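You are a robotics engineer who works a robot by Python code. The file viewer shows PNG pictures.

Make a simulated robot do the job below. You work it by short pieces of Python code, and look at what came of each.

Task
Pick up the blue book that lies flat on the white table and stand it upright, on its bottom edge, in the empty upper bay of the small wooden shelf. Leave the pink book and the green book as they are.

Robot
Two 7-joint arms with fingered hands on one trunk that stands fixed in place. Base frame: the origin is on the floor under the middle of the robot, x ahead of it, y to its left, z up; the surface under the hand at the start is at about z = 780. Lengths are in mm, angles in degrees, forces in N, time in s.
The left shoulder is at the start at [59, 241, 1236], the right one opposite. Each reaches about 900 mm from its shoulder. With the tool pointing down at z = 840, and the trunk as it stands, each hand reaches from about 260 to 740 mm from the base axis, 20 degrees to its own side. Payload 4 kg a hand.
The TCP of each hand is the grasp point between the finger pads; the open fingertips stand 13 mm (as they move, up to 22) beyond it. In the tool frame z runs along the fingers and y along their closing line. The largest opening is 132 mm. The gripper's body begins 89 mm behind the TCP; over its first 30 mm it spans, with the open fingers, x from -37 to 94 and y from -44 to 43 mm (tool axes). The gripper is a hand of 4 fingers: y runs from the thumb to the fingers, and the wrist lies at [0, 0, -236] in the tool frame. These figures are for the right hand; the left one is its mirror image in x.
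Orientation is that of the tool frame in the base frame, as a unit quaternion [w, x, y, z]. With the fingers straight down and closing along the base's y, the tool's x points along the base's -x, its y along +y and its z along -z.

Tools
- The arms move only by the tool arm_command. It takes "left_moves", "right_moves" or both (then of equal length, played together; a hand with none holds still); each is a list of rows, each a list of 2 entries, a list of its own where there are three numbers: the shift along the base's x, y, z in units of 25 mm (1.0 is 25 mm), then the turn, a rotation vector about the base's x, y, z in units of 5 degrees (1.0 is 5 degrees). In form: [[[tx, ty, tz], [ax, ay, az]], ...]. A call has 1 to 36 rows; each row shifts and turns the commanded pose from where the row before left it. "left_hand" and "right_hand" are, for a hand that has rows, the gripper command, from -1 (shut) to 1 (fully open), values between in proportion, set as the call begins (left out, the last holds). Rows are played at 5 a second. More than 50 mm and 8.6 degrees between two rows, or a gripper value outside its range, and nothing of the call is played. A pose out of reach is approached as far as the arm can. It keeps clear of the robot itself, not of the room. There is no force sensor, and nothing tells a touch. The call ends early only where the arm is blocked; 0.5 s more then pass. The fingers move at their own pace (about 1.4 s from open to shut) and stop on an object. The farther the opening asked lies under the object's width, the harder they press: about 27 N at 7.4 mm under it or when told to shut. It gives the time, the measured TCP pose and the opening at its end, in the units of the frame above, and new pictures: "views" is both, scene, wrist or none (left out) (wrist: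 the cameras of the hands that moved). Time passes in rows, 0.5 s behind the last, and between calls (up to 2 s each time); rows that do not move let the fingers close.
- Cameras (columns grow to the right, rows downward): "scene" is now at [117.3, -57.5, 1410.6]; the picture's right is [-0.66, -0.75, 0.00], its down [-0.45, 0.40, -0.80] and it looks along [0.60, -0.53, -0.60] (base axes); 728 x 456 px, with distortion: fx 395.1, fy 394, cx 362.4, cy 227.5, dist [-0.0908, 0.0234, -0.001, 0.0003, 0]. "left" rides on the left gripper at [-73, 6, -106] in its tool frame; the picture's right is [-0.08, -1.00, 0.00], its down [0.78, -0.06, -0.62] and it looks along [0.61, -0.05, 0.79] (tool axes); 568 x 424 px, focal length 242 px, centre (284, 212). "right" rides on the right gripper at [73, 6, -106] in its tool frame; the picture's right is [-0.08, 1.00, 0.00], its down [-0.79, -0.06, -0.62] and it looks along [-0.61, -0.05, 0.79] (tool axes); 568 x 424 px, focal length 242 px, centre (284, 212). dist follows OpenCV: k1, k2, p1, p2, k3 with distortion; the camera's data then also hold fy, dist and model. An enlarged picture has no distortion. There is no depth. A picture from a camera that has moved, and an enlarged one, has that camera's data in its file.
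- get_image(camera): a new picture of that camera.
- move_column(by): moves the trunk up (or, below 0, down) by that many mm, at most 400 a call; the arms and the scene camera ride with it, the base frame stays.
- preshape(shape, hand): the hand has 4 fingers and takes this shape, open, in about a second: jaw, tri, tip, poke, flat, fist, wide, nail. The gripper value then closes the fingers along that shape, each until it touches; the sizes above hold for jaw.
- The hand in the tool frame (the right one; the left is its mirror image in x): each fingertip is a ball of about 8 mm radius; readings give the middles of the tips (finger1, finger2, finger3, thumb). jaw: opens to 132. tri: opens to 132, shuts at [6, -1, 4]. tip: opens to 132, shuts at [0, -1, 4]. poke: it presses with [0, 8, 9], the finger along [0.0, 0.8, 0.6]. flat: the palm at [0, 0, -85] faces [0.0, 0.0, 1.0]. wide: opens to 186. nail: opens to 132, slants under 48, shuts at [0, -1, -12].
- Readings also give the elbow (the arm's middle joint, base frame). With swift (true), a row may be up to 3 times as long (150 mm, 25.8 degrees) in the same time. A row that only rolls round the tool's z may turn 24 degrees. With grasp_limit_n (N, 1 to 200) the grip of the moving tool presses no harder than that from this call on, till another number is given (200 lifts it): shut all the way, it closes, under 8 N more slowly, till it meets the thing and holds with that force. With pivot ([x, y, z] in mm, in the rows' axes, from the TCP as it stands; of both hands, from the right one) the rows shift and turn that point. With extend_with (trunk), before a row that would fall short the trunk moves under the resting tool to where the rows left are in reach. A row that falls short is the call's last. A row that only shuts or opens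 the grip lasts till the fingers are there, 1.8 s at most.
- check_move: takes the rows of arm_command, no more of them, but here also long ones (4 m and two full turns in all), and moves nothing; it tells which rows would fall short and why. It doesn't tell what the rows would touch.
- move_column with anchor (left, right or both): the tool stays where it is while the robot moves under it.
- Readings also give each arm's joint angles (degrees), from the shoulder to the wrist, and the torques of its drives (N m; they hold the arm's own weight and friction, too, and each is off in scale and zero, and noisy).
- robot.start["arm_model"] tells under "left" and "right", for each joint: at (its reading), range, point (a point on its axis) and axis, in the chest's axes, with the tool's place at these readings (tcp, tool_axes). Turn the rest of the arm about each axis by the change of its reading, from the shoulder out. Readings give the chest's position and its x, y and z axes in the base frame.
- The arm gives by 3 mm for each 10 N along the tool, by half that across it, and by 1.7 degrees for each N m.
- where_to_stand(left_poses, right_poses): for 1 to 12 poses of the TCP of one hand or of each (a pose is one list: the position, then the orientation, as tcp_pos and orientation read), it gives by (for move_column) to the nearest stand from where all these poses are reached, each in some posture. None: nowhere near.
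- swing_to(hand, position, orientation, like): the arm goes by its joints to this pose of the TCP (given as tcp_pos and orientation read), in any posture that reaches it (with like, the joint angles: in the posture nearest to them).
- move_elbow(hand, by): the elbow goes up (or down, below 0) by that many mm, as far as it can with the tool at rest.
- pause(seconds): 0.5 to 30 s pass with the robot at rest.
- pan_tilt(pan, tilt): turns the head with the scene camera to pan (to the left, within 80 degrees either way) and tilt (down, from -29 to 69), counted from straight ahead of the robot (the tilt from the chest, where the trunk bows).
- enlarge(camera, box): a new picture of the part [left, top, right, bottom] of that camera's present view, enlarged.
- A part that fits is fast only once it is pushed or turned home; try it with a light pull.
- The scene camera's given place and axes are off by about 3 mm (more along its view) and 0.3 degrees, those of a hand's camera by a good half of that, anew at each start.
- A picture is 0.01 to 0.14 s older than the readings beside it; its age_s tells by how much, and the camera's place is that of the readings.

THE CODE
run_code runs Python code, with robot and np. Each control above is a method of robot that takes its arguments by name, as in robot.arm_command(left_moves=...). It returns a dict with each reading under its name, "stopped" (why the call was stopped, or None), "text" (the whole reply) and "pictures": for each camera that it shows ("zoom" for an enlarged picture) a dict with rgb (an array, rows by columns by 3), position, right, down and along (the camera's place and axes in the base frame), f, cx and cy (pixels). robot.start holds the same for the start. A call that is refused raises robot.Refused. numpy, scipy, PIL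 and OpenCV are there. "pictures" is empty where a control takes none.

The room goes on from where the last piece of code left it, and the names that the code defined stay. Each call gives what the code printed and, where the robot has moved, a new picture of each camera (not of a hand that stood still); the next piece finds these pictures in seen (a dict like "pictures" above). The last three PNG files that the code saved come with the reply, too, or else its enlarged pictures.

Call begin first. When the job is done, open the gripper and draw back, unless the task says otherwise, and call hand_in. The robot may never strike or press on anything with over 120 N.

Request:
begin()

```text
The code runs in /workdir/runs/start0.
t: 0.0
left_tcp_pos: [385.9, -48.6, 1220.4]
left_orientation: [0.001, 0.0, 1.0, 0.0]
left_grip_width: 131.7
left_shape: jaw
left_fingertips: [[-23.7, 73.7, 5.1], [-0.1, 73.8, 5.7], [23.8, 73.3, 4.6], [-0.5, -75.1, 4.1]]
left_joint angles: [129.4, 8.9, 86.0, 95.2, 127.1, 89.1, -5.3]
left_joint torques: [14.72, 2.83, 6.93, -2.48, -0.03, 0.15, -0.19]
left_elbow: [334.3, 263.8, 1444.0]
right_tcp_pos: [439.0, -462.6, 1106.9]
right_orientation: [0.0, -0.001, 1.0, 0.0]
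right_grip_width: 132.1
right_shape: jaw
right_fingertips: [[22.5, 74.2, 5.6], [0.3, 74.1, 4.0], [-23.0, 73.9, 5.2], [-0.4, -74.9, 4.3]]
right_joint angles: [168.3, 44.2, -4.1, 104.6, 132.5, 63.3, 98.0]
right_joint torques: [10.45, -10.19, 5.4, -4.16, -0.02, -0.01, -0.01]
right_elbow: [143.3, -481.9, 1468.2]
trunk travel left (down, up): [-248.0, 103.0]
chest position: [38.6, 0.5, 1237.0]
chest axes: [[0.9995, 0.0002, -0.0329], [-0.0002, 1.0, 0.0], [0.0329, 0.0, 0.9995]]
head pan, tilt: [-41.4, 37.0]
at 0 s; pictures: scene, right, left
```

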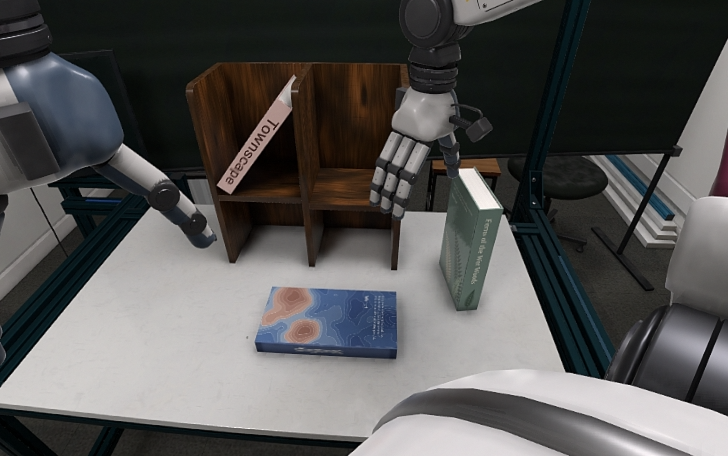

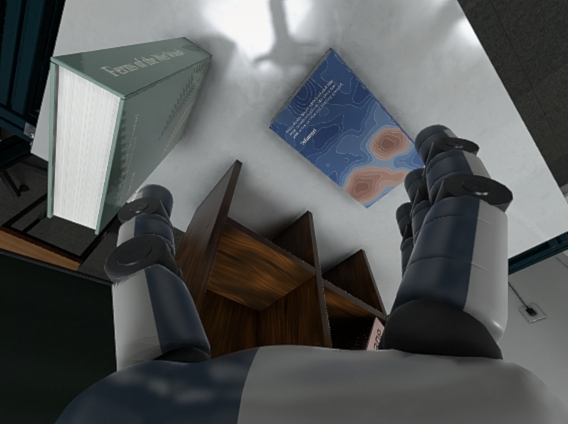

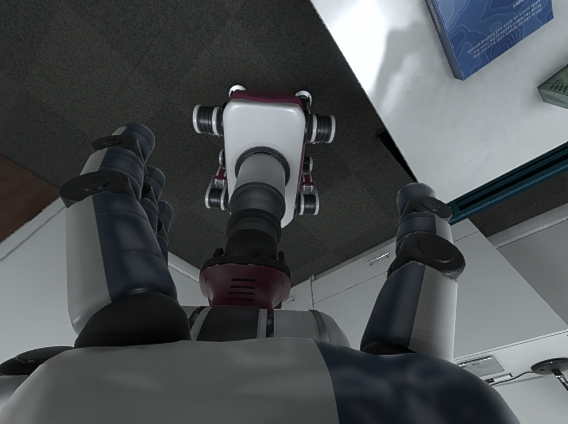

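```python
import json
s=robot.start
for k,v in s.items():
    if k!='pictures': print(k, v if k!='text' else '')
for c,p in s['pictures'].items():
    print(c,{k:v for k,v in p.items() if k!='rgb'})
r=robot.enlarge(camera='scene',box=[230,260,430,385])
r2=robot.enlarge(camera='scene',box=[170,45,530,285])
```

```text
stopped None
text 
t 0.0
left_tcp_pos [385.9, -48.6, 1220.4]
left_orientation [0.001, 0.0, 1.0, 0.0]
left_grip_width 131.7
left_shape jaw
left_fingertips [[-23.7, 73.7, 5.1], [-0.1, 73.8, 5.7], [23.8, 73.3, 4.6], [-0.5, -75.1, 4.1]]
left_joint angles [129.4, 8.9, 86.0, 95.2, 127.1, 89.1, -5.3]
left_joint torques [14.72, 2.83, 6.93, -2.48, -0.03, 0.15, -0.19]
left_elbow [334.3, 263.8, 1444.0]
right_tcp_pos [439.0, -462.6, 1106.9]
right_orientation [0.0, -0.001, 1.0, 0.0]
right_grip_width 132.1
right_shape jaw
right_fingertips [[22.5, 74.2, 5.6], [0.3, 74.1, 4.0], [-23.0, 73.9, 5.2], [-0.4, -74.9, 4.3]]
right_joint angles [168.3, 44.2, -4.1, 104.6, 132.5, 63.3, 98.0]
right_joint torques [10.45, -10.19, 5.4, -4.16, -0.02, -0.01, -0.01]
right_elbow [143.3, -481.9, 1468.2]
trunk travel left (down, up) [-248.0, 103.0]
chest position [38.6, 0.5, 1237.0]
chest axes [[0.9995, 0.0002, -0.0329], [-0.0002, 1.0, 0.0], [0.0329, 0.0, 0.9995]]
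head pan, tilt [-41.4, 37.0]
arm_model {'left': {'at': [129.38, 8.88, 86.01, 95.16, 127.05, 89.09, -5.33], 'range': [[-66.0, 170.0], [-23.0, 147.0], [-147.0, 147.0], [2.0, 144.0], [-164.0, 164.0], [-115.0, 115.0], [-172.0, 172.0]], 'point': [[20.0, 170.2, 0.0], [20.0, 241.2, 0.0], [98.6, 257.1, 64.5], [287.1, 264.1, 216.5], [320.1, 165.2, 234.3], [340.3, -49.3, 231.6], [342.1, -49.3, 176.6]], 'axis': [[0.0, -1.0, 0.0], [-0.6345, 0.0, 0.7729], [-0.7637, -0.1543, -0.6269], [0.6247, 0.0687, -0.7779], [-0.0937, 0.9955, 0.0127], [0.9951, 0.0932, 0.0328], [-0.0329, 0.0, 0.9995]], 'slides': [False, False, False, False, False, False, False], 'tcp': [348.1, -49.3, -4.6], 'tool_axes': [[-0.9995, -0.0004, -0.0329], [-0.0004, 1.0, -0.0001], [0.0329, 0.0, -0.9995]]}, 'right': {'at': [168.31, 44.16, -4.1, 104.59, 132.51, 63.34, 97.97], 'range': [[-66.0, 170.0], [-23.0, 147.0], [-147.0, 147.0], [2.0, 144.0], [-164.0, 164.0], [-115.0, 115.0], [-172.0, 172.0]], 'point': [[20.0, -170.2, 0.0], [20.0, -241.2, 0.0], [35.0, -312.9, 72.3], [99.3, -481.9, 233.5], [202.1, -490.0, 209.7], [395.7, -462.9, 119.3], [397.5, -462.9, 64.3]], 'axis': [[0.0, -1.0, 0.0], [0.9793, 0.0, -0.2025], [0.1453, -0.6967, 0.7025], [0.2108, 0.7155, 0.666], [0.8989, 0.1258, -0.4197], [-0.1407, 0.99, -0.0045], [0.0324, 0.0001, -0.9995]], 'slides': [False, False, False, False, False, False, False], 'tcp': [403.4, -462.9, -117.0], 'tool_axes': [[-0.9995, -0.0021, -0.0324], [-0.0021, 1.0, 0.0], [0.0324, 0.0001, -0.9995]]}}
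scene {'position': array([ 117.3,  -57.5, 1410.6]), 'right': array([-0.6617, -0.7498,  0.    ]), 'down': array([-0.4509,  0.398 , -0.7989]), 'along': array([ 0.599 , -0.5286, -0.6014]), 'f': 395.1, 'cx': 362.4, 'cy': 227.5, 'fy': 394.0, 'dist': array([-0.0908,  0.0234, -0.001 ,  0.0003,  0.    ]), 'model': 'radial', 'age_s': 0.039}
right {'position': array([ 364.4, -457.6, 1213. ]), 'right': array([ 7.500e-02,  9.972e-01, -6.000e-04]), 'down': array([ 0.7853, -0.0586,  0.6163]), 'along': array([ 0.6146, -0.0467, -0.7875]), 'f': 242.5, 'cx': 284.0, 'cy': 212.0, 'age_s': 0.026}
left {'position': array([ 460.4,  -41.6, 1328. ]), 'right': array([ 7.82e-02, -9.97e-01, -8.00e-04]), 'down': array([-0.7844, -0.0621,  0.6172]), 'along': array([-0.6154, -0.0477, -0.7868]), 'f': 242.5, 'cx': 284.0, 'cy': 212.0, 'age_s': 0.027}
at 0 s; pictures: 002_zoom.png, 003_zoom.png
```

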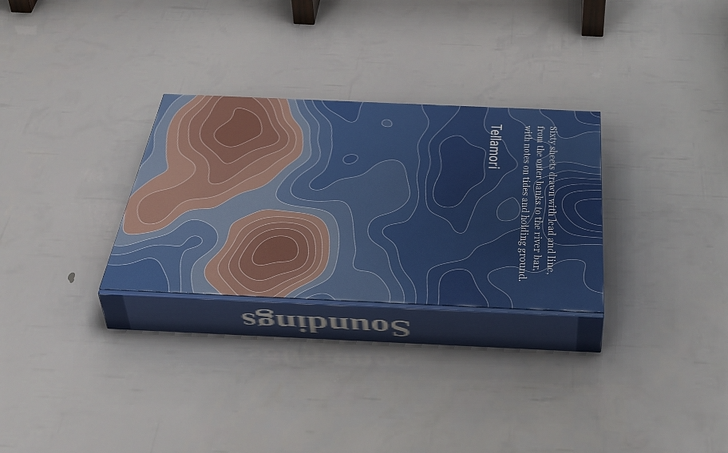

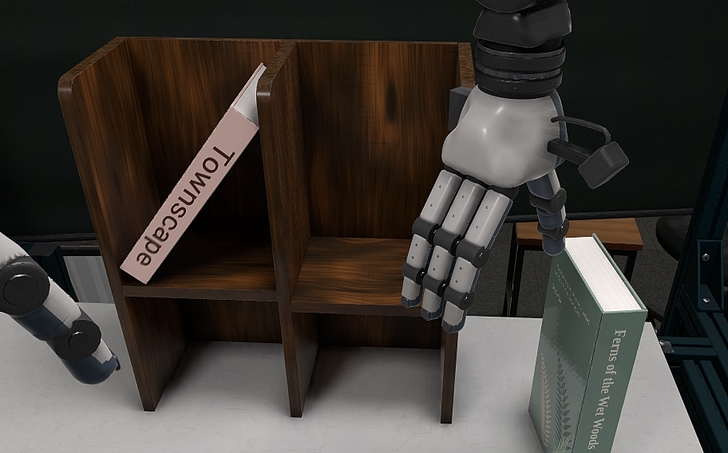

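```python
import cv2
from PIL import Image
from scipy.spatial.transform import Rotation as Rot
np.set_printoptions(precision=2,suppress=True,linewidth=160)
def ray(p,u,v):
    if 'dist' in p and p['dist'] is not None and np.any(p['dist']):
        K=np.array([[p['f'],0,p['cx']],[0,p.get('fy',p['f']),p['cy']],[0,0,1]])
        x,y=cv2.undistortPoints(np.array([[[u,v]]],float),K,np.array(p['dist']))[0,0]
    else:
        x=(u-p['cx'])/p['f'];y=(v-p['cy'])/p.get('fy',p['f'])
    d=np.array(p['right'])*x+np.array(p['down'])*y+np.array(p['along'])
    return np.array(p['position'],float),d/np.linalg.norm(d)
def onz(p,u,v,z):
    o,d=ray(p,u,v);return o+d*(z-o[2])/d[2]
def onplane(p,u,v,pt,n):
    o,d=ray(p,u,v);return o+d*np.dot(np.array(pt)-o,n)/np.dot(d,n)
def tri(*obs):
    A=np.zeros((3,3));b=np.zeros(3);rs=[]
    for p,u,v in obs:
        o,d=ray(p,u,v);M=np.eye(3)-np.outer(d,d);A+=M;b+=M@o;rs.append((o,M))
    X=np.linalg.solve(A,b)
    return X,[round(float(np.linalg.norm(M@(X-o))),1) for o,M in rs]
def proj(p,X):
    X=np.atleast_2d(X)-np.array(p['position'])
    c=np.stack([X@np.array(p['right']),X@np.array(p['down']),X@np.array(p['along'])],1)
    K=np.array([[p['f'],0,p['cx']],[0,p.get('fy',p['f']),p['cy']],[0,0,1]])
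    d=np.array(p['dist']) if p.get('dist') is not None else np.zeros(5)
    return cv2.projectPoints(c,np.zeros(3),np.zeros(3),K,d)[0][:,0]
zb=r['pictures']['zoom']; zs=r2['pictures']['zoom']
print({k:v for k,v in zb.items() if k!='rgb'})
zr=robot.enlarge(camera='right',box=[240,35,450,215])['pictures']['zoom']
zr2=robot.enlarge(camera='right',box=[160,145,420,365])['pictures']['zoom']
zl=robot.enlarge(camera='left',box=[400,0,568,120])['pictures']['zoom']
for z in (zr,zr2,zl): print(z['rgb'].shape,{k:v for k,v in z.items() if k!='rgb'})
```

```text
{'position': array([ 117.3,  -57.5, 1410.6]), 'right': array([-0.66, -0.75,  0.  ]), 'down': array([-0.45,  0.4 , -0.8 ]), 'along': array([ 0.6 , -0.53, -0.6 ]), 'f': 1383.4, 'cx': 481.3, 'cy': -114.4, 'age_s': 0.039}
(424, 568, 3) {'position': array([ 364.4, -457.6, 1213. ]), 'right': array([ 0.07,  1.  , -0.  ]), 'down': array([ 0.79, -0.06,  0.62]), 'along': array([ 0.61, -0.05, -0.79]), 'f': 571.2, 'cx': 140.3, 'cy': 416.9, 'age_s': 0.026}
(424, 568, 3) {'position': array([ 364.4, -457.6, 1213. ]), 'right': array([ 0.07,  1.  , -0.  ]), 'down': array([ 0.79, -0.06,  0.62]), 'along': array([ 0.61, -0.05, -0.79]), 'f': 467.4, 'cx': 272.4, 'cy': 129.1, 'age_s': 0.026}
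(424, 568, 3) {'position': array([ 460.4,  -41.6, 1328. ]), 'right': array([ 0.08, -1.  , -0.  ]), 'down': array([-0.78, -0.06,  0.62]), 'along': array([-0.62, -0.05, -0.79]), 'f': 819.9, 'cx': -392.2, 'cy': 716.8, 'age_s': 0.027}
at 0 s; pictures: 004_zoom.png, 005_zoom.png, 006_zoom.png
```

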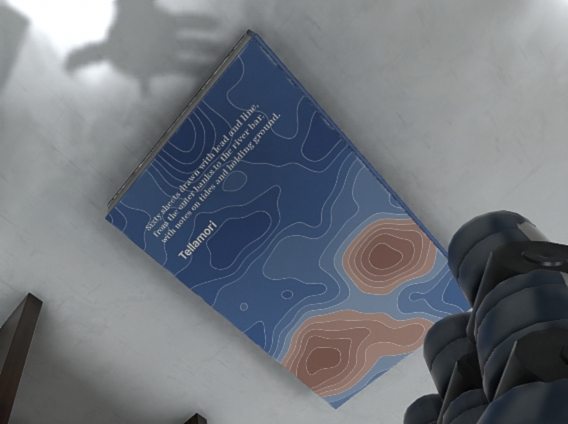

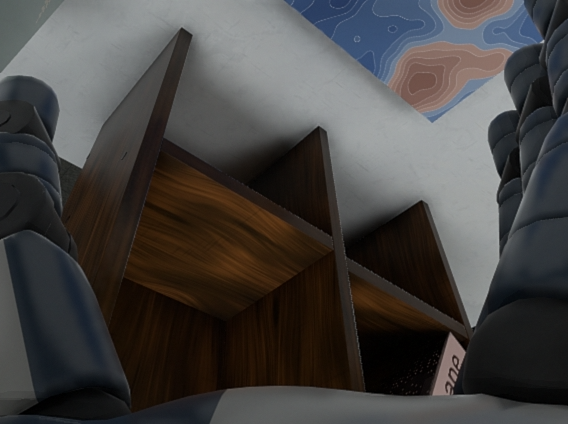

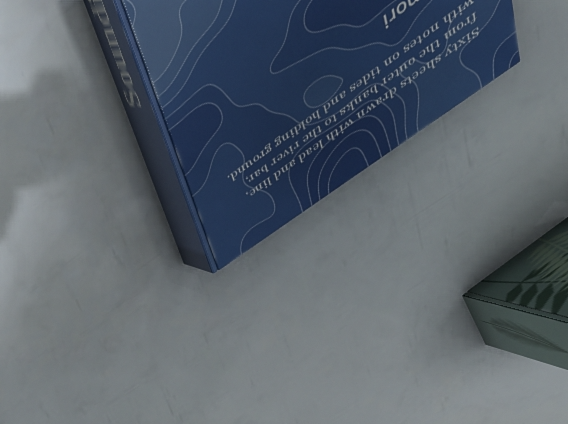

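```python
S0=s['pictures']['scene'];R0=s['pictures']['right'];L0=s['pictures']['left']
print('top-spine upper',tri((zb,604,315),(zr,252,32),(zl,216,272)))
print('top-fore upper',tri((zb,600,111),(zr,106,216),(zl,521,62)))
print('bot-fore upper',tri((zb,163,94),(zr,336,408)))
print('top-spine lower',tri((zb,601,352),(zl,185,264)))
for z in (800,805,810): print(z,onz(zb,99,292,z))
print('bot-spine lower',onz(zb,106,328,780))
print('shelf R foot',tri((zs,446,423),(zr2,187,31)))
print('shelf M foot',tri((zs,296,417),(zr2,322,128)))
print('shelf L foot',tri((zs,149,411),(zr2,423,202)))
print('floor front at M',tri((zs,291,305),(zr2,333,241)))
print('floor back at M',tri((zs,310,237),(zr2,226,320)))
for uv in [(0,404),(362,437),(148,211),(503,213),(565,372)]: print(uv,onz(S0,*uv,780))
print('green',onz(S0,457,310,780),onz(S0,477,309,780),onz(S0,439,262,780))
```

```text
top-spine upper (array([ 399.68, -392.92,  806.42]), [2.2, 1.9, 1.1])
top-fore upper (array([ 500.35, -491.39,  809.26]), [2.0, 1.8, 0.6])
bot-fore upper (array([ 687.81, -305.61,  805.37]), [1.8, 1.8])
top-spine lower (array([ 398.82, -388.92,  781.15]), [0.5, 0.5])
800 [ 591.56 -206.83  800.  ]
805 [ 587.67 -205.61  805.  ]
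810 [ 583.79 -204.38  810.  ]
bot-spine lower [ 584.11 -203.15  780.  ]
shelf R foot (array([ 572.72, -559.68,  778.72]), [1.7, 1.7])
shelf M foot (array([ 711.82, -424.21,  774.64]), [2.1, 2.1])
shelf L foot (array([ 853.04, -287.5 ,  771.31]), [1.6, 1.6])
floor front at M (array([ 705.18, -428.97,  948.62]), [3.2, 3.2])
floor back at M (array([ 822.16, -541.34,  950.5 ]), [1.6, 1.6])
(0, 404) [777.97 204.34 780.  ]
(362, 437) [ 332.05 -246.06  780.  ]
(148, 211) [1214.55 -199.38  780.  ]
(503, 213) [ 533.76 -954.34  780.  ]
(565, 372) [ 170.19 -597.63  780.  ]
green [ 398.67 -569.64  780.  ] [ 371.94 -603.24  780.  ] [ 521.49 -657.93  780.  ]
at 0 s; pictures: none, as the robot has not moved
```

```python
th=np.radians(-45.4)
A=np.array([np.cos(th),np.sin(th),0]);B=np.array([-np.sin(th),np.cos(th),0]);Z=np.array([0,0,1.])
M=np.stack([A,B,Z])
def ab(X): return M@np.array(X)
def W(a,b,z): return a*A+b*B+z*Z
for n,X in dict(ts=[399.68,-392.92,806.42],tf=[500.35,-491.39,809.26],bf=[687.81,-305.61,805.37],bs=[587,-205.4,806],R=[572.72,-559.68,778.72],Mf=[711.82,-424.21,774.64],L=[853.04,-287.5,771.31],ff=[705.18,-428.97,948.62],fb=[822.16,-541.34,950.5]).items(): print(n,ab(X))
for n,uv in dict(divtop=(264,85),Ltop=(64,80),ffL=(291,305),ffR=(402,309),).items(): print(n,ab(onplane(zs,*uv,W(800,0,0),A)))
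for n,uv in dict(backtopM=(296,42),backtopR=(458,44),backtopL=(128,38)).items(): print(n,ab(onplane(zs,*uv,W(962,0,0),A)))
print('green top',tri((zs,604,312),(R0,123,97)),tri((zs,647,311),(R0,52,57)))
def quat(x,z):
    z=np.array(z,float);z/=np.linalg.norm(z);x=np.array(x,float);x=x-z*(x@z);x/=np.linalg.norm(x)
    q=Rot.from_matrix(np.stack([x,np.cross(z,x),z],1)).as_quat();return [float(q[3]),float(q[0]),float(q[1]),float(q[2])]
def pose(p,x,z): return [float(v) for v in p]+quat(x,z)
P=[pose(W(630,143,800),-B,-Z),pose(W(630,143,950),-B,-Z),pose(W(560,250,915),Z,A),pose(W(560,250,915),Z,B),pose(W(560,120,915),Z,B),pose(W(880,115,1085),Z,A),pose(W(700,115,1100),Z,A)]
for p in P: print(robot.where_to_stand(right_poses=[p])['text'])
print(robot.where_to_stand(right_poses=P)['text'])
```

```text
ts [560.41   8.69 806.42]
tf [701.2   11.23 809.26]
bf [700.55 275.15 805.37]
bs [558.41 273.74 806.  ]
R [800.64  14.81 778.72]
Mf [801.86 208.97 774.64]
L [803.67 405.52 771.31]
ff [800.58 200.9  948.62]
fb [962.73 205.3  950.5 ]
divtop [ 800.    207.11 1200.22]
Ltop [ 800.    400.01 1200.81]
ffL [800.   201.89 952.5 ]
ffR [800.    74.54 952.93]
backtopM [ 962.    205.   1198.09]
backtopR [ 962.     24.14 1199.13]
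backtopL [ 962.    397.29 1199.06]
green top (array([ 395.73, -567.86, 1038.02]), [0.2, 0.2]) (array([ 370.8 , -600.21, 1037.5 ]), [0.5, 0.5])
by: -100.0
by: 0.0
by: 0.0
by: 0.0
by: 0.0
by: 0.0
by: 0.0
by: 0.0
at 0 s; pictures: scene
```

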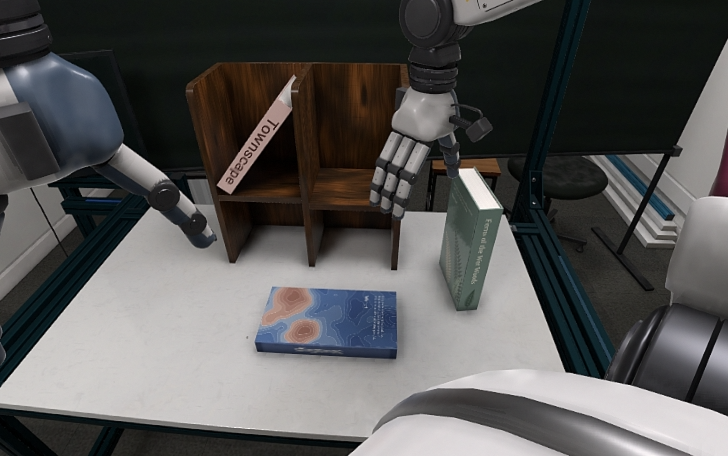

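```python
last=dict(s)
def upd(r):
    for k,v in r.items():
        if k!='pictures': last[k]=v
    return r
def Rof(q): return Rot.from_quat([q[1],q[2],q[3],q[0]])
def cur(h): return np.array(last[h+'_tcp_pos'],float),Rof(last[h+'_orientation'])
def rows_between(p0,R0_,p1,R1,step=25,ang=5,n=None,ease=False):
    dp=np.array(p1)-p0; rv=np.degrees((R1*R0_.inv()).as_rotvec())
    if n is None: n=max(1,int(np.ceil(max(np.linalg.norm(dp)/step,np.linalg.norm(rv)/ang))))
    w=np.ones(n)
    if ease and n>=4: w=np.sin(np.pi*(np.arange(n)+1)/(n+1))**0.6
    w=w/w.sum()
    return [[(dp*k/25).tolist(),(rv*k/5).tolist()] for k in w]
def plan(h,wps,**kw):
    p,R=cur(h);rows=[]
    for p1,R1 in wps:
        R1=R if R1 is None else R1
        rows+=rows_between(p,R,p1,R1,**kw);p,R=np.array(p1),R1
    return rows
def Rxz(x,z): return Rof(quat(x,z))
def rep(h='right'):
    p,R=cur(h);m=M@R.as_matrix()
    print(h,'abz',ab(p),'x',m[:,0].round(3).tolist(),'y',m[:,1].round(3).tolist(),'z',m[:,2].round(3).tolist())
    print('  w',last[h+'_grip_width'],'J',last[h+'_joint angles'],'elbow',ab(last[h+'_elbow']),'chest',last['chest position'],'stopped',last['stopped'])
    print('  tips',last[h+'_fingertips'],'tq',last[h+'_joint torques'])
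def run(h,rows,**kw):
    r=upd(robot.arm_command(**{h+'_moves':rows},**kw))
    if r['stopped']: print(r['text'])
    rep(h);return r
def chk(h,rows): print(robot.check_move(**{h+'_moves':rows})['text'])
rows=plan('left',[([400,260,1200],None)],step=35)
chk('left',rows);run('left',rows)
Rp=Rxz(-B,-Z)
rows=plan('right',[(W(600,100,1100),Rp)],step=25)
chk('right',rows)
chk('right',plan('right',[(W(600,100,1100),Rp),(W(630,143,950),Rp),(W(630,143,795),Rp)],step=40,ang=8))
```

```text
every row is in reach
left fingertips at the last pose, as now bent (base frame): [[424.0, 333.0, 1195.0], [401.0, 333.0, 1195.0], [378.0, 333.0, 1195.0], [401.0, 183.0, 1196.0]]
left abz [  95.79  469.99 1201.1 ] x [-0.704, -0.711, -0.002] y [-0.711, 0.704, -0.004] z [0.004, -0.001, -1.0]
  w 131.8 J [130.1, 57.9, 80.6, 116.8, 118.7, 101.3, -29.8] elbow [-209.43  523.51 1359.1 ] chest [38.9, 0.3, 1236.7] stopped None
  tips [[-23.7, 73.7, 5.1], [-0.1, 73.8, 5.7], [23.8, 73.3, 4.6], [-0.5, -75.1, 4.1]] tq [11.91, -5.67, 6.97, -1.71, -0.01, 0.24, -0.11]
every row is in reach
right fingertips at the last pose, as now bent (base frame): [[423.0, -321.0, 1094.0], [439.0, -305.0, 1094.0], [455.0, -289.0, 1094.0], [544.0, -411.0, 1095.0]]
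every row is in reach
right fingertips at the last pose, as now bent (base frame): [[475.0, -312.0, 790.0], [491.0, -296.0, 790.0], [507.0, -280.0, 790.0], [596.0, -402.0, 791.0]]
at 2 s; pictures: scene, left
```

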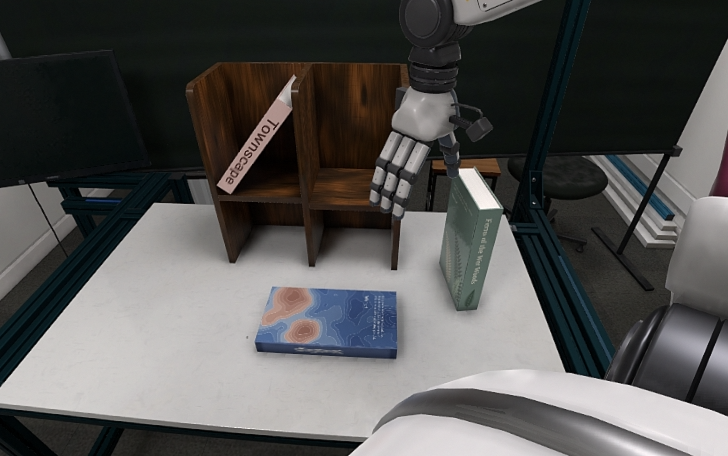

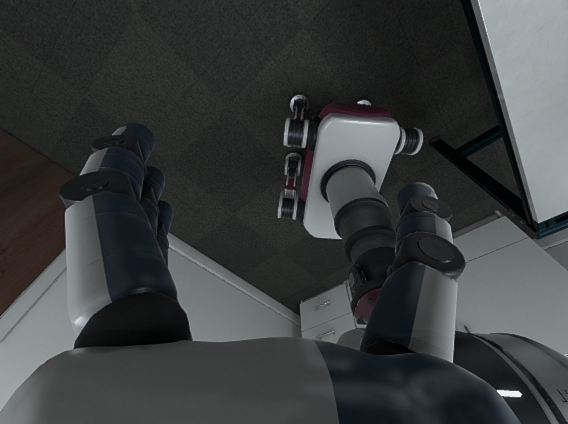

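```python
run('right',plan('right',[(W(615,120,1090),Rp),(W(630,143,980),Rp)],step=25))
upd(robot.preshape(shape='wide',hand='right'));rep()
Rs=Rxz(Z,A)
chk('right',plan('right',[(W(630,143,795),Rp),(W(630,143,980),Rp),(W(600,200,990),Rs),(W(600,200,912),Rs),(W(500,200,912),Rs)],step=60,ang=12))
```

```text
right abz [631.45 143.43 978.2 ] x [-0.001, -1.0, -0.003] y [-1.0, 0.001, 0.003] z [-0.003, 0.003, -1.0]
  w 132.1 J [131.1, 36.1, 21.2, 93.0, 127.7, 52.1, 69.3] elbow [ 518.4   -92.41 1393.8 ] chest [38.7, 0.5, 1236.7] stopped None
  tips [[22.5, 74.2, 5.6], [0.3, 74.1, 4.0], [-23.0, 73.9, 5.2], [-0.4, -74.9, 4.3]] tq [17.54, -5.02, 5.08, -3.28, -0.12, -0.06, 0.02]
right abz [631.38 143.36 978.2 ] x [-0.001, -1.0, -0.003] y [-1.0, 0.001, 0.003] z [-0.003, 0.003, -1.0]
  w 184.0 J [131.2, 36.1, 21.2, 93.1, 127.6, 52.0, 69.4] elbow [ 514.59  -92.72 1394.6 ] chest [38.7, 0.5, 1236.7] stopped None
  tips [[23.1, 100.3, -11.0], [-0.8, 100.3, -10.8], [-22.4, 100.1, -10.4], [0.3, -100.7, -15.7]] tq [17.57, -4.22, 5.14, -3.43, -0.02, 0.0, 0.0]
every row is in reach
right fingertips at the last pose, as now bent (base frame): [[413.0, -277.0, 936.0], [413.0, -278.0, 913.0], [413.0, -278.0, 890.0], [552.0, -132.0, 913.0]]
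at 6 s; pictures: scene, right
```

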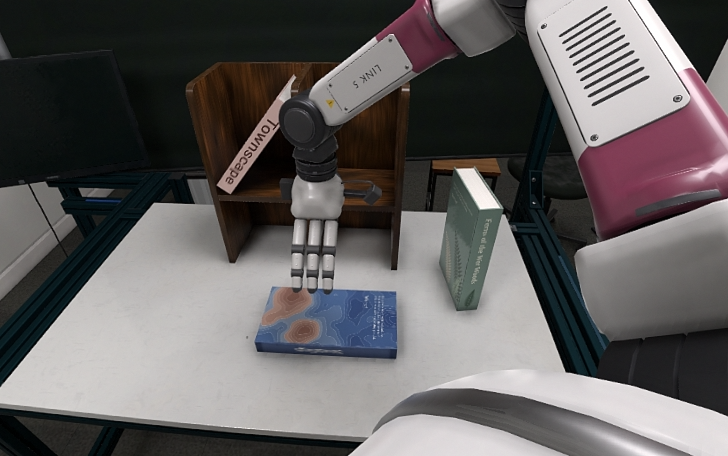

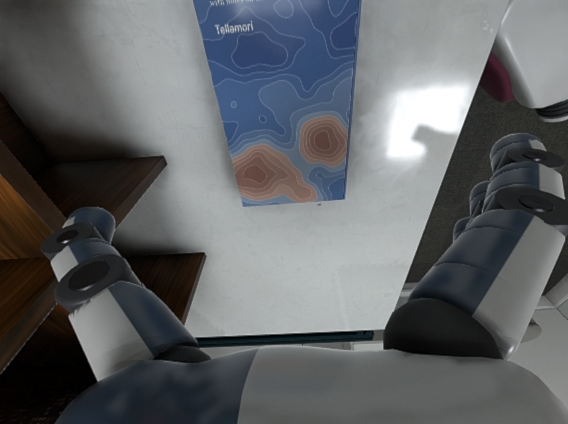

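```python
R1=seen['right'];S1=seen['scene']
for uv in [(243,206.5),(344,199),(193,0),(360,0)]: print(uv,ab(onz(R1,*uv,807)))
print('Mfoot',ab(onz(R1,165,161,780)),'Lfoot',ab(onz(R1,205,255,780)))
print('speck',tri((zb,71,277),(R1,319,204)))
print('bf',tri((zb,163,94),(R1,243,206.5),(zr,336,408)),'bs',tri((zb,99,292),(R1,344,199)))
Z0=[[[0,0,0],[0,0,0]]]
for g in (0.44,0.52,0.78):
    run('right',Z0,right_hand=g)
```

```text
(243, 206.5) [699.18 271.44 807.  ]
(344, 199) [556.7  269.86 807.  ]
(193, 0) [701.41  49.03 807.  ]
(360, 0) [558.69  60.16 807.  ]
Mfoot [798.03 205.99 780.  ] Lfoot [796.82 396.63 780.  ]
speck (array([ 627.7 , -206.56,  775.2 ]), [1.9, 1.9])
bf (array([ 687.28, -305.85,  804.96]), [2.5, 1.4, 1.2]) bs (array([ 584.61, -205.56,  806.64]), [1.5, 1.5])
right abz [631.38 143.36 978.2 ] x [-0.001, -1.0, -0.003] y [-1.0, 0.001, 0.003] z [-0.003, 0.003, -1.0]
  w 132.5 J [131.2, 36.1, 21.2, 93.1, 127.6, 52.0, 69.4] elbow [ 514.59  -92.72 1394.6 ] chest [38.7, 0.5, 1236.7] stopped None
  tips [[23.8, 75.0, 5.2], [-0.3, 74.9, 4.6], [-23.3, 76.2, 4.7], [0.2, -75.5, 3.1]] tq [17.25, -4.74, 5.07, -3.45, -0.04, -0.03, -0.02]
right abz [631.38 143.36 978.2 ] x [-0.001, -1.0, -0.003] y [-1.0, 0.001, 0.003] z [-0.003, 0.003, -1.0]
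  w 134.6 J [131.2, 36.1, 21.2, 93.1, 127.6, 52.0, 69.4] elbow [ 514.59  -92.72 1394.6 ] chest [38.7, 0.5, 1236.7] stopped None
  tips [[22.8, 79.0, 2.9], [0.6, 78.6, 3.5], [-23.2, 79.0, 2.7], [-0.3, -80.1, 1.8]] tq [17.31, -4.49, 5.11, -3.45, -0.02, -0.01, 0.0]
right abz [631.38 143.36 978.2 ] x [-0.001, -1.0, -0.003] y [-1.0, 0.001, 0.003] z [-0.003, 0.003, -1.0]
  w 166.3 J [131.2, 36.1, 21.2, 93.1, 127.6, 52.0, 69.4] elbow [ 514.59  -92.72 1394.6 ] chest [38.7, 0.5, 1236.7] stopped None
  tips [[23.0, 90.6, -5.7], [0.0, 90.2, -5.5], [-22.6, 89.8, -5.7], [-0.2, -92.3, -6.3]] tq [17.13, -4.56, 5.12, -3.38, -0.06, -0.03, -0.02]
at 14 s; pictures: scene, right
```

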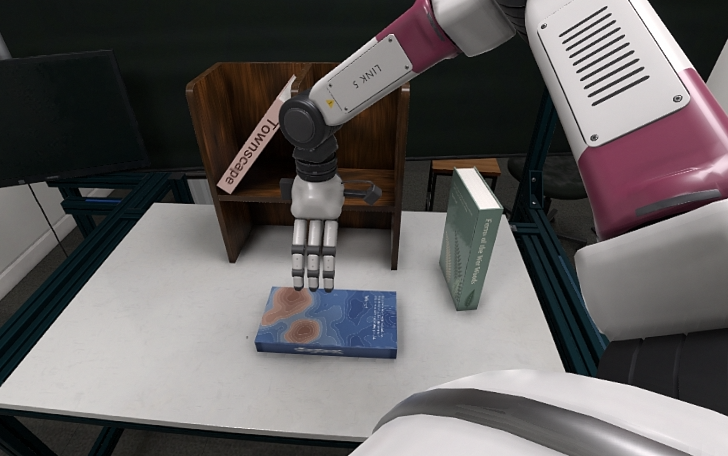

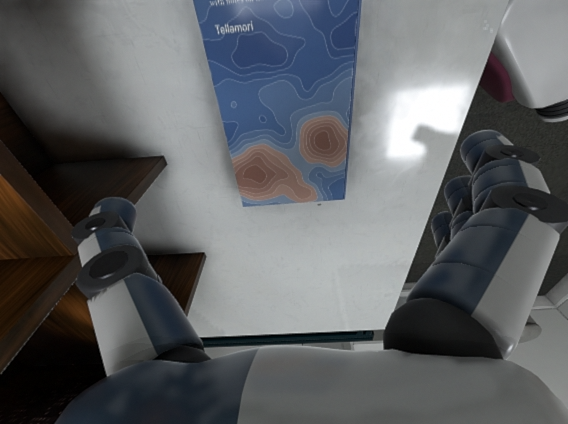

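```python
Rz=lambda d:Rot.from_euler('z',d,degrees=True)
Rp2=Rz(0.5)*Rp
run('right',plan('right',[(W(629.3,140,830),Rp2)],step=20,ease=True),right_hand=0.9)
```

```text
right abz [626.75 137.95 830.5 ] x [0.007, -1.0, 0.001] y [-1.0, -0.007, -0.002] z [0.002, -0.001, -1.0]
  w 176.8 J [112.3, 32.3, 20.0, 87.4, 123.6, 36.6, 71.4] elbow [ 540.36  -46.79 1312.9 ] chest [38.7, 0.7, 1236.7] stopped None
  tips [[22.6, 96.6, -9.0], [-0.8, 96.5, -9.0], [-23.0, 96.7, -9.3], [0.2, -97.4, -11.6]] tq [19.1, -2.91, 3.83, -2.41, -0.15, -0.09, 0.01]
at 16 s; pictures: scene, right
```

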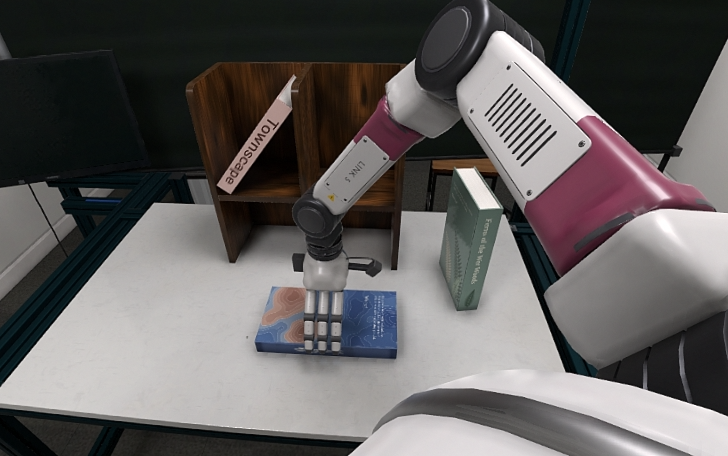

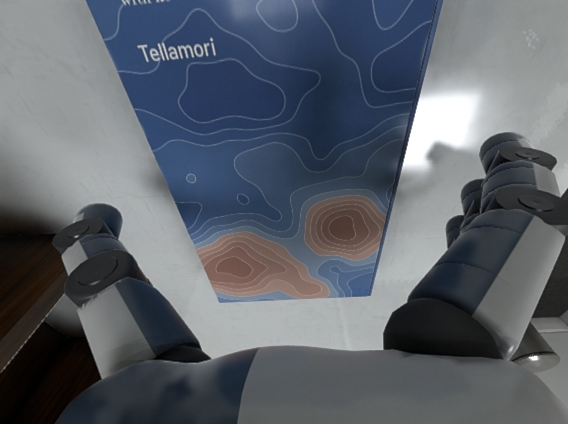

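```python
R2=seen['right']
print('bf',ab(tri((R1,243,206.5),(R2,219,302))[0]),ab(tri((zb,163,94),(R2,219,302))[0]))
print('bs',ab(tri((R1,344,199),(R2,371,296))[0]),ab(tri((zb,99,292),(R2,371,296))[0]))
print('dot',ab(tri((zb,387,123),(R2,191,178))[0]),ab(tri((zr,244,306.5),(R2,191,178))[0]))
print('dot2',ab(tri((zb,350,159),(R2,243,199.5))[0]),ab(tri((zr,287,294.5),(R2,243,199.5))[0]))
for z in (804,807):
  for uv in [(219,302),(371,296),(86,0),(440,0)]: print(uv,ab(onz(R2,*uv,z)))
```

```text
bf [699.8  273.82 803.88] [701.64 276.57 803.7 ]
bs [555.18 269.93 806.36] [554.95 271.28 807.51]
dot [685.82 136.82 805.38] [687.33 139.31 798.39]
dot2 [655.7  154.41 806.51] [657.95 160.17 794.56]
(219, 302) [699.52 273.71 804.  ]
(371, 296) [552.6 273.3 804. ]
(86, 0) [702.44  49.92 804.  ]
(440, 0) [556.48  59.93 804.  ]
(219, 302) [697.75 268.95 807.  ]
(371, 296) [554.15 268.55 807.  ]
(86, 0) [700.6   50.22 807.  ]
(440, 0) [557.93  60.   807.  ]
at 16 s; pictures: none, as the robot has not moved
```

```python
run('right',plan('right',[(W(628,139,794.5),Rz(0.7)*Rp)],step=9,ease=True))
```

```text
right abz [628.5  140.44 795.2 ] x [0.014, -1.0, 0.003] y [-1.0, -0.014, -0.001] z [0.001, -0.003, -1.0]
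  w 176.8 J [106.2, 31.2, 21.5, 82.9, 123.5, 34.9, 70.3] elbow [ 541.25  -33.2  1281.1 ] chest [38.7, 0.5, 1236.7] stopped None
  tips [[22.6, 96.6, -9.0], [-0.8, 96.5, -9.0], [-23.0, 96.7, -9.3], [0.2, -97.4, -11.6]] tq [18.86, -2.24, 4.32, -2.66, 0.04, 0.1, -0.05]
at 18 s; pictures: scene, right
```

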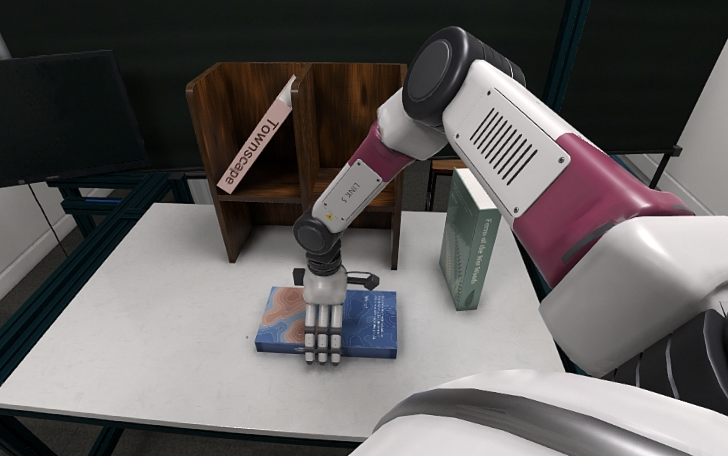

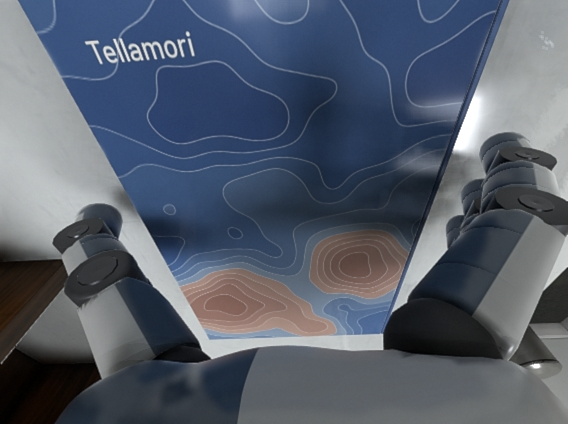

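```python
run('right',[[[0,0,-0.04],[0,0,0]]]+Z0,right_hand=0.62)
run('right',Z0,right_hand=-1)
zz=robot.enlarge(camera='scene',box=[240,255,420,375])
```

```text
right abz [628.14 141.07 794.  ] x [0.016, -1.0, 0.003] y [-1.0, -0.016, -0.001] z [0.001, -0.003, -1.0]
  w 159.7 J [106.0, 31.2, 21.6, 82.7, 123.5, 34.9, 70.2] elbow [ 543.04  -35.81 1283.4 ] chest [38.8, 0.5, 1236.7] stopped None
  tips [[23.6, 83.8, -2.2], [-0.7, 84.0, -2.2], [-23.0, 84.5, -2.0], [-0.1, -85.2, -3.9]] tq [19.17, -2.06, 3.94, -2.28, 0.03, 0.08, -0.03]
right abz [629.9  142.29 796.3 ] x [0.016, -1.0, 0.003] y [-1.0, -0.016, -0.001] z [0.001, -0.003, -1.0]
  w 154.5 J [106.2, 31.2, 21.5, 82.8, 123.4, 34.9, 70.3] elbow [ 543.87  -33.4  1283.9 ] chest [38.5, 0.6, 1236.7] stopped None
  tips [[23.2, 80.8, 0.1], [-0.6, 80.9, 0.1], [-23.3, 80.8, -0.3], [0.2, -81.6, -0.8]] tq [17.5, -2.09, 3.41, -1.3, 0.05, -0.11, 0.05]
at 19 s; pictures: scene, right, 035_zoom.png
```

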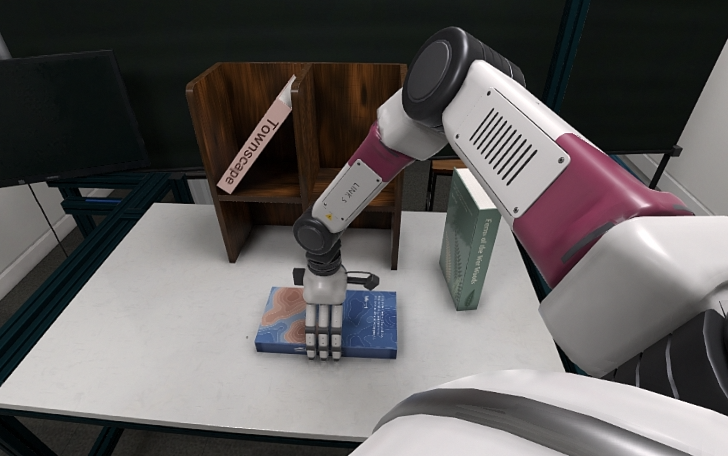

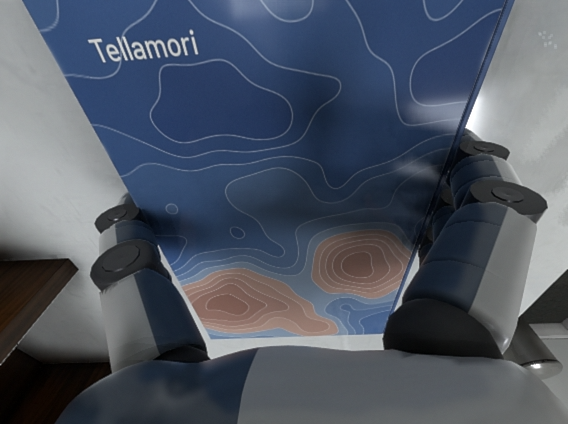

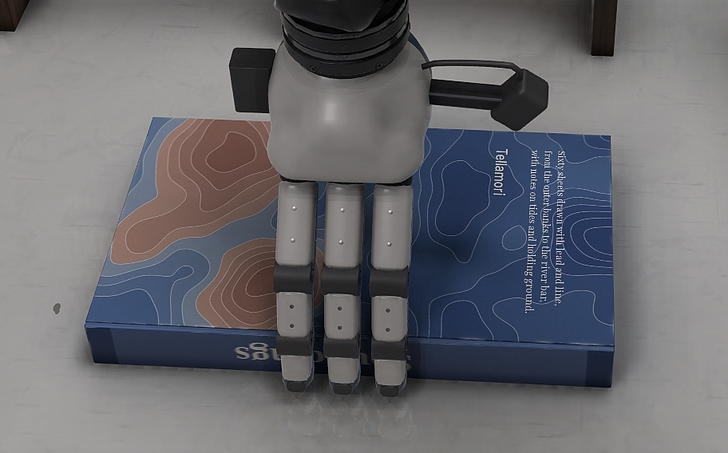

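```python
run('right',[[[0,0,0.16],[0,0,0]]]*5)
zz=robot.enlarge(camera='scene',box=[240,255,420,375])
```

```text
right abz [626.87 140.64 814.1 ] x [0.016, -1.0, 0.002] y [-1.0, -0.016, 0.001] z [-0.001, -0.002, -1.0]
  w 148.9 J [109.3, 32.0, 21.1, 85.2, 123.2, 36.1, 70.7] elbow [ 538.21  -43.12 1298.2 ] chest [38.8, 0.3, 1236.6] stopped None
  tips [[22.5, 79.4, 0.5], [0.1, 80.2, 0.9], [-23.0, 80.7, 0.4], [0.2, -80.1, 0.1]] tq [19.35, -1.98, 4.49, -3.11, 0.01, 0.06, -0.06]
at 21 s; pictures: scene, right, 038_zoom.png
```

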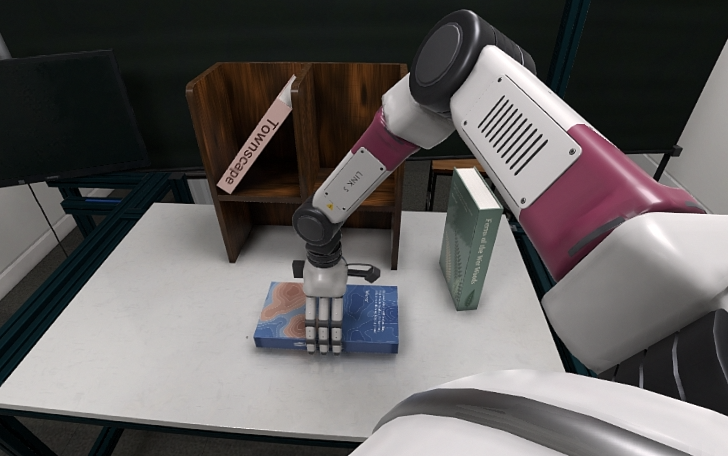

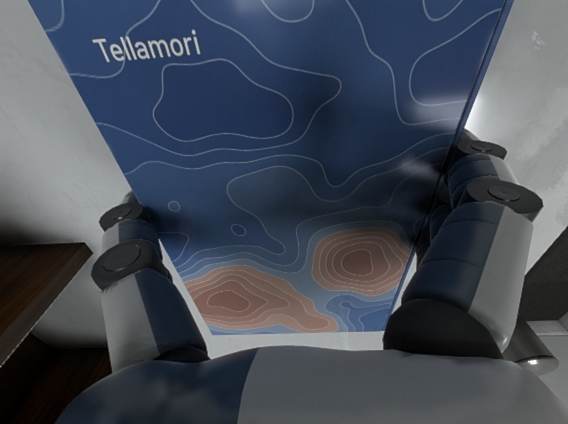

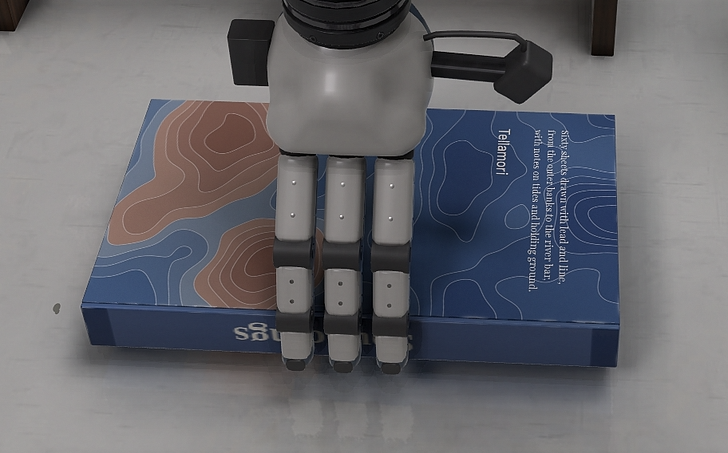

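```python
Ra=seen['right']
upd(robot.pause(seconds=2));rep()
Rb=robot.get_image(camera='right')['pictures']['right']
def flow(p,q,pts):
    g=lambda x:cv2.cvtColor(np.ascontiguousarray(x['rgb']),cv2.COLOR_RGB2GRAY)
    pts=np.array(pts,np.float32).reshape(-1,1,2)
    o,st,e=cv2.calcOpticalFlowPyrLK(g(p),g(q),pts,None,winSize=(31,31),maxLevel=2)
    return (o-pts)[:,0]
pts=[(110,50),(185,45),(175,206),(238,230),(230,298),(362,262),(420,90),(300,15)]
print(flow(Ra,Rb,pts).T)
```

```text
right abz [626.8  140.85 814.  ] x [0.016, -1.0, 0.003] y [-1.0, -0.016, -0.001] z [0.001, -0.003, -1.0]
  w 147.3 J [109.3, 32.0, 21.1, 85.1, 123.2, 36.1, 70.7] elbow [ 538.21  -43.12 1298.2 ] chest [38.9, 0.4, 1236.6] stopped None
  tips [[22.5, 79.4, 0.5], [0.1, 80.2, 0.9], [-23.0, 80.7, 0.4], [0.2, -80.1, 0.1]] tq [19.79, -2.2, 4.42, -2.83, -0.04, 0.02, -0.01]
[[ 0.91  0.64  0.32  0.18  0.4  -0.09  0.39  4.79]
 [-0.11 -0.07  0.43 -0.21  0.23 -2.45  0.04 -0.59]]
at 23 s; pictures: scene
```

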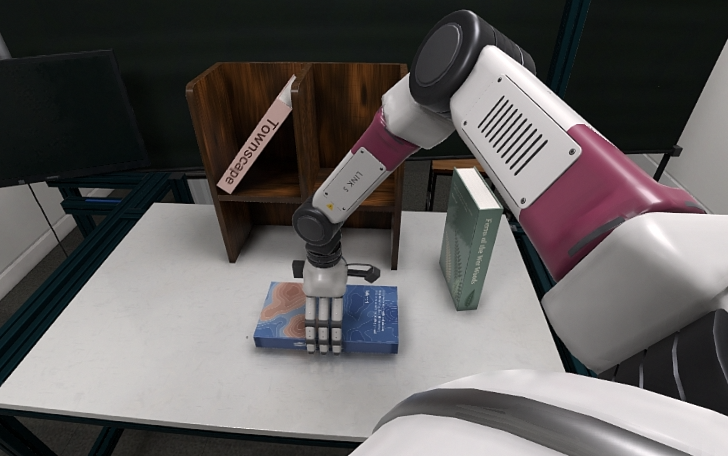

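```python
def gray(x): return cv2.cvtColor(np.ascontiguousarray(x['rgb']),cv2.COLOR_RGB2GRAY).astype(np.float32)
def hp(x):
    g=gray(x);return cv2.GaussianBlur(g,(0,0),0.8)-cv2.GaussianBlur(g,(0,0),4)
def shift(p,q,pts,h=22,sr=14):
    a,b=hp(p),hp(q);out=[]
    for u,v in pts:
        t=a[v-h:v+h+1,u-h:u+h+1];v0=max(0,v-h-sr);u0=max(0,u-h-sr);w=b[v0:v+h+sr+1,u0:u+h+sr+1]
        c=cv2.matchTemplate(w,t,cv2.TM_CCOEFF_NORMED);j,i=np.unravel_index(c.argmax(),c.shape)
        f=lambda m,z,p_:0.5*(m-p_)/(m-2*z+p_)
        try: di=f(c[j,i-1],c[j,i],c[j,i+1]);dj=f(c[j-1,i],c[j,i],c[j+1,i])
        except IndexError: di=dj=0
        out.append((u0+i+di-(u-h),v0+j+dj-(v-h),c.max()))
    return np.array(out).T
pts=[(115,50),(185,45),(238,225),(230,298),(362,262),(325,315),(430,90)]
upd(robot.pause(seconds=3));rep()
Rc=robot.get_image(camera='right')['pictures']['right']
print(shift(Ra,Rb,pts));print(shift(Rb,Rc,pts))
```

```text
right abz [626.8  140.85 813.9 ] x [0.016, -1.0, 0.003] y [-1.0, -0.016, -0.001] z [0.001, -0.003, -1.0]
  w 146.7 J [109.3, 32.0, 21.1, 85.1, 123.2, 36.1, 70.7] elbow [ 538.21  -43.12 1298.2 ] chest [38.9, 0.4, 1236.6] stopped None
  tips [[22.9, 81.5, 0.9], [0.1, 80.2, 0.9], [-23.0, 80.7, 0.4], [0.2, -80.1, 0.1]] tq [20.03, -2.14, 4.47, -2.89, -0.04, 0.0, 0.0]
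[[ 0.93  0.68  0.21  0.15  0.32  0.39  0.35]
 [-0.03  0.12 -0.02  0.2   0.34  0.66  0.08]
 [ 1.    0.97  0.97  0.94  0.85  0.95  0.95]]
[[ 0.94  0.58 -0.01 -0.22 -0.02  0.07 -0.71]
 [-0.06  0.12  0.02  0.64  0.29  0.94 -0.22]
 [ 0.99  0.95  0.98  0.89  0.9   0.98  0.91]]
at 26 s; pictures: scene
```

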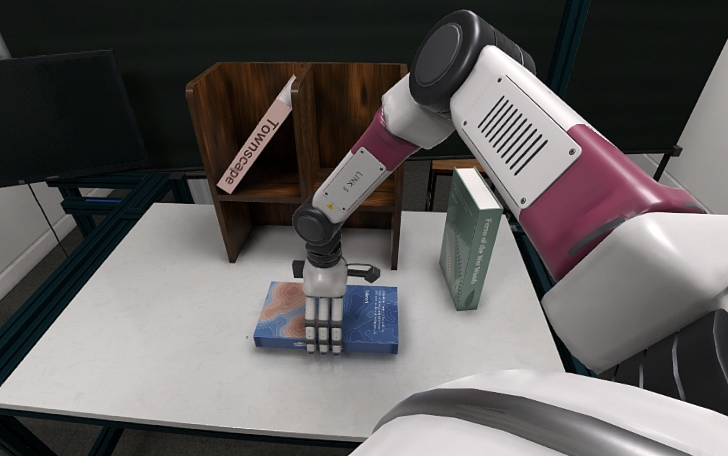

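```python
def RA(d): return Rot.from_rotvec(A*np.radians(d))
p0,Rc0=cur('right');a0=ab(p0)
def upright_wps(n,a1=590,b1=260,yaw=90):
    wps=[]
    for i in range(1,n+1):
        t=i/n; e=0.5-0.5*np.cos(np.pi*t); e=0.5*e+0.5*t
        pit=90*e
        z=779+25+133*np.sin(np.radians(pit))+14*np.cos(np.radians(pit))
        wps.append((W(a0[0]+(a1-a0[0])*e,a0[1]+(b1-a0[1])*e,z),Rz(yaw*e)*RA(-pit)*Rp))
    return wps
Rg=Rxz(Z,B)
wp=upright_wps(8)+[(W(590,260,911),Rs),(W(510,260,911),Rs),(W(510,110,925),Rz(45)*Rs),(W(590,130,925),Rg),(W(590,245,925),Rg),(W(590,245,1000),Rg),(W(640,112,1110),Rs),(W(870,112,1110),Rs),(W(870,112,1095),Rs),(W(700,112,1095),Rs)]
chk('right',plan('right',wp,n=1))
```

```text
right hand would fall short: row 11, 12, 13, 14, 15 (row 11: the arm would meet the robot's body; short by 67.0 mm and 20.0 degrees; another posture of the arm reaches the last pose; with extend_with the robot looks for a place from which the rows are in reach)
right fingertips at the last pose, as now bent (base frame): [[515.0, -479.0, 1118.0], [516.0, -478.0, 1095.0], [516.0, -478.0, 1072.0], [629.0, -365.0, 1096.0]]
at 26 s; pictures: scene
```

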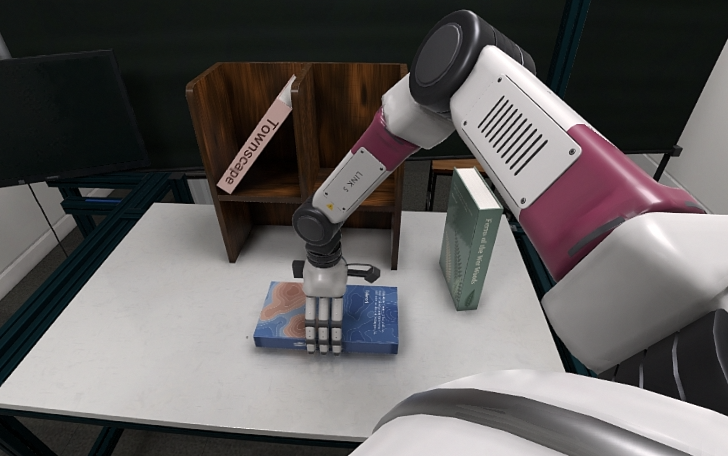

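```python
from scipy.optimize import least_squares
AM=s['arm_model']['right']
def fk(q,h='right',dz=0):
    m=s['arm_model'][h];Rr=np.eye(3);t=np.zeros(3);pts=[]
    for i in range(7):
        p=np.array(m['point'][i]);ax=np.array(m['axis'][i]);ax=ax/np.linalg.norm(ax)
        pts.append(Rr@p+t)
        Ri=Rot.from_rotvec(ax*np.radians(q[i]-m['at'][i])).as_matrix()
        t=t+Rr@(p-Ri@p);Rr=Rr@Ri
    C=np.array(last['chest axes']).T;c=np.array(last['chest position'])+[0,0,dz]
    return C@(Rr@np.array(m['tcp'])+t)+c, C@Rr@np.array(m['tool_axes']).T, [C@p+c for p in pts]
print(fk(last['right_joint angles'])[0],last['right_tcp_pos'],fk(last['right_joint angles'])[2][3],last['right_elbow'])
lo,hi=np.array(AM['range']).T
def ik(p,R,q0,wq=0.02,dz=0,fix=None):
    Rm=R.as_matrix()
    def f(q):
        P_,Rr,pts=fk(q,dz=dz)
        e=[P_-p,np.degrees(Rot.from_matrix(Rr@Rm.T).as_rotvec())*4,wq*(q-q0)]
        if fix is not None: e.append([q[fix[0]]-fix[1]])
        return np.concatenate(e)
    r=least_squares(f,np.clip(q0,lo+1,hi-1),bounds=(lo,hi));return r.x,np.linalg.norm(r.fun[:6])
q=np.array(last['right_joint angles'])
p,R=cur('right')
for i,(p1,R1_) in enumerate(wp):
    rv=(R1_*R.inv()).as_rotvec()
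    for t in np.linspace(0,1,4)[1:]:
        q,e=ik(p+(p1-p)*t,Rot.from_rotvec(rv*t)*R,q)
    p,R=p1,R1_
    pts=fk(q)[2]
    print(i+1,q.round(0),round(e,1),'elbow',pts[3].round(0),'wrist',pts[5].round(0))
```

```text
[ 541.31 -348.71  814.82] [540.4, -347.4, 813.9] [ 350.68 -413.44 1297.51] [347.2, -413.5, 1298.2]
1 [110.  27.  22.  82. 124.  45.  67.] 0.0 elbow [ 364. -386. 1306.] wrist [ 564. -315. 1069.]
2 [110.  19.  22.  79. 123.  55.  63.] 0.0 elbow [ 380. -340. 1313.] wrist [ 586. -261. 1083.]
3 [111.   9.  20.  77. 119.  63.  59.] 0.0 elbow [ 391. -282. 1318.] wrist [ 591. -193. 1087.]
4 [111.  -2.  17.  79. 112.  68.  59.] 0.0 elbow [ 392. -219. 1321.] wrist [ 571. -125. 1075.]
5 [111. -13.  13.  83. 102.  70.  63.] 0.0 elbow [ 384. -159. 1317.] wrist [ 531.  -78. 1046.]
6 [109. -22.   7.  88.  92.  72.  71.] 0.0 elbow [ 371. -110. 1299.] wrist [ 486.  -58. 1007.]
7 [104. -23.   6.  90.  78.  82.  79.] 0.0 elbow [ 373. -104. 1273.] wrist [453. -60. 968.]
8 [100. -23.   5.  90.  69.  89.  83.] 0.0 elbow [ 375. -104. 1248.] wrist [433. -69. 937.]
9 [ 95. -23.   3.  86.  68.  89.  83.] 0.0 elbow [ 376. -106. 1222.] wrist [433. -69. 911.]
10 [ 94. -23.  15.  90.  68. 103.  83.] 0.0 elbow [ 373.  -99. 1217.] wrist [377. -12. 911.]
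11 [ 88. -23. -19. 130.  29. 115. 126.] 39.1 elbow [ 376. -116. 1183.] wrist [ 225. -266.  946.]
12 [  32.  -14. -103.   92.   58.  115.  172.] 32.0 elbow [ 233. -188.  943.] wrist [ 342. -484.  901.]
13 [  42.  -22. -102.   91.   42.  111.  171.] 0.0 elbow [ 277. -137.  990.] wrist [ 420. -414.  925.]
14 [  51.  -23. -100.   95.   38.  115.  172.] 27.9 elbow [ 308. -134. 1023.] wrist [ 437. -422.  980.]
15 [131. -21.  -5. 131.  57.  77. 102.] 0.0 elbow [ 328. -120. 1414.] wrist [ 363. -209. 1110.]
16 [118.  -1. -23.  93.  40.  57.  91.] 0.0 elbow [ 379. -247. 1363.] wrist [ 525. -372. 1110.]
17 [116.  -1. -23.  92.  40.  58.  91.] 0.0 elbow [ 383. -248. 1352.] wrist [ 525. -372. 1095.]
18 [125. -15. -12. 122.  50.  75. 100.] 0.0 elbow [ 353. -158. 1395.] wrist [ 405. -251. 1095.]
at 26 s; pictures: none, as the robot has not moved
```

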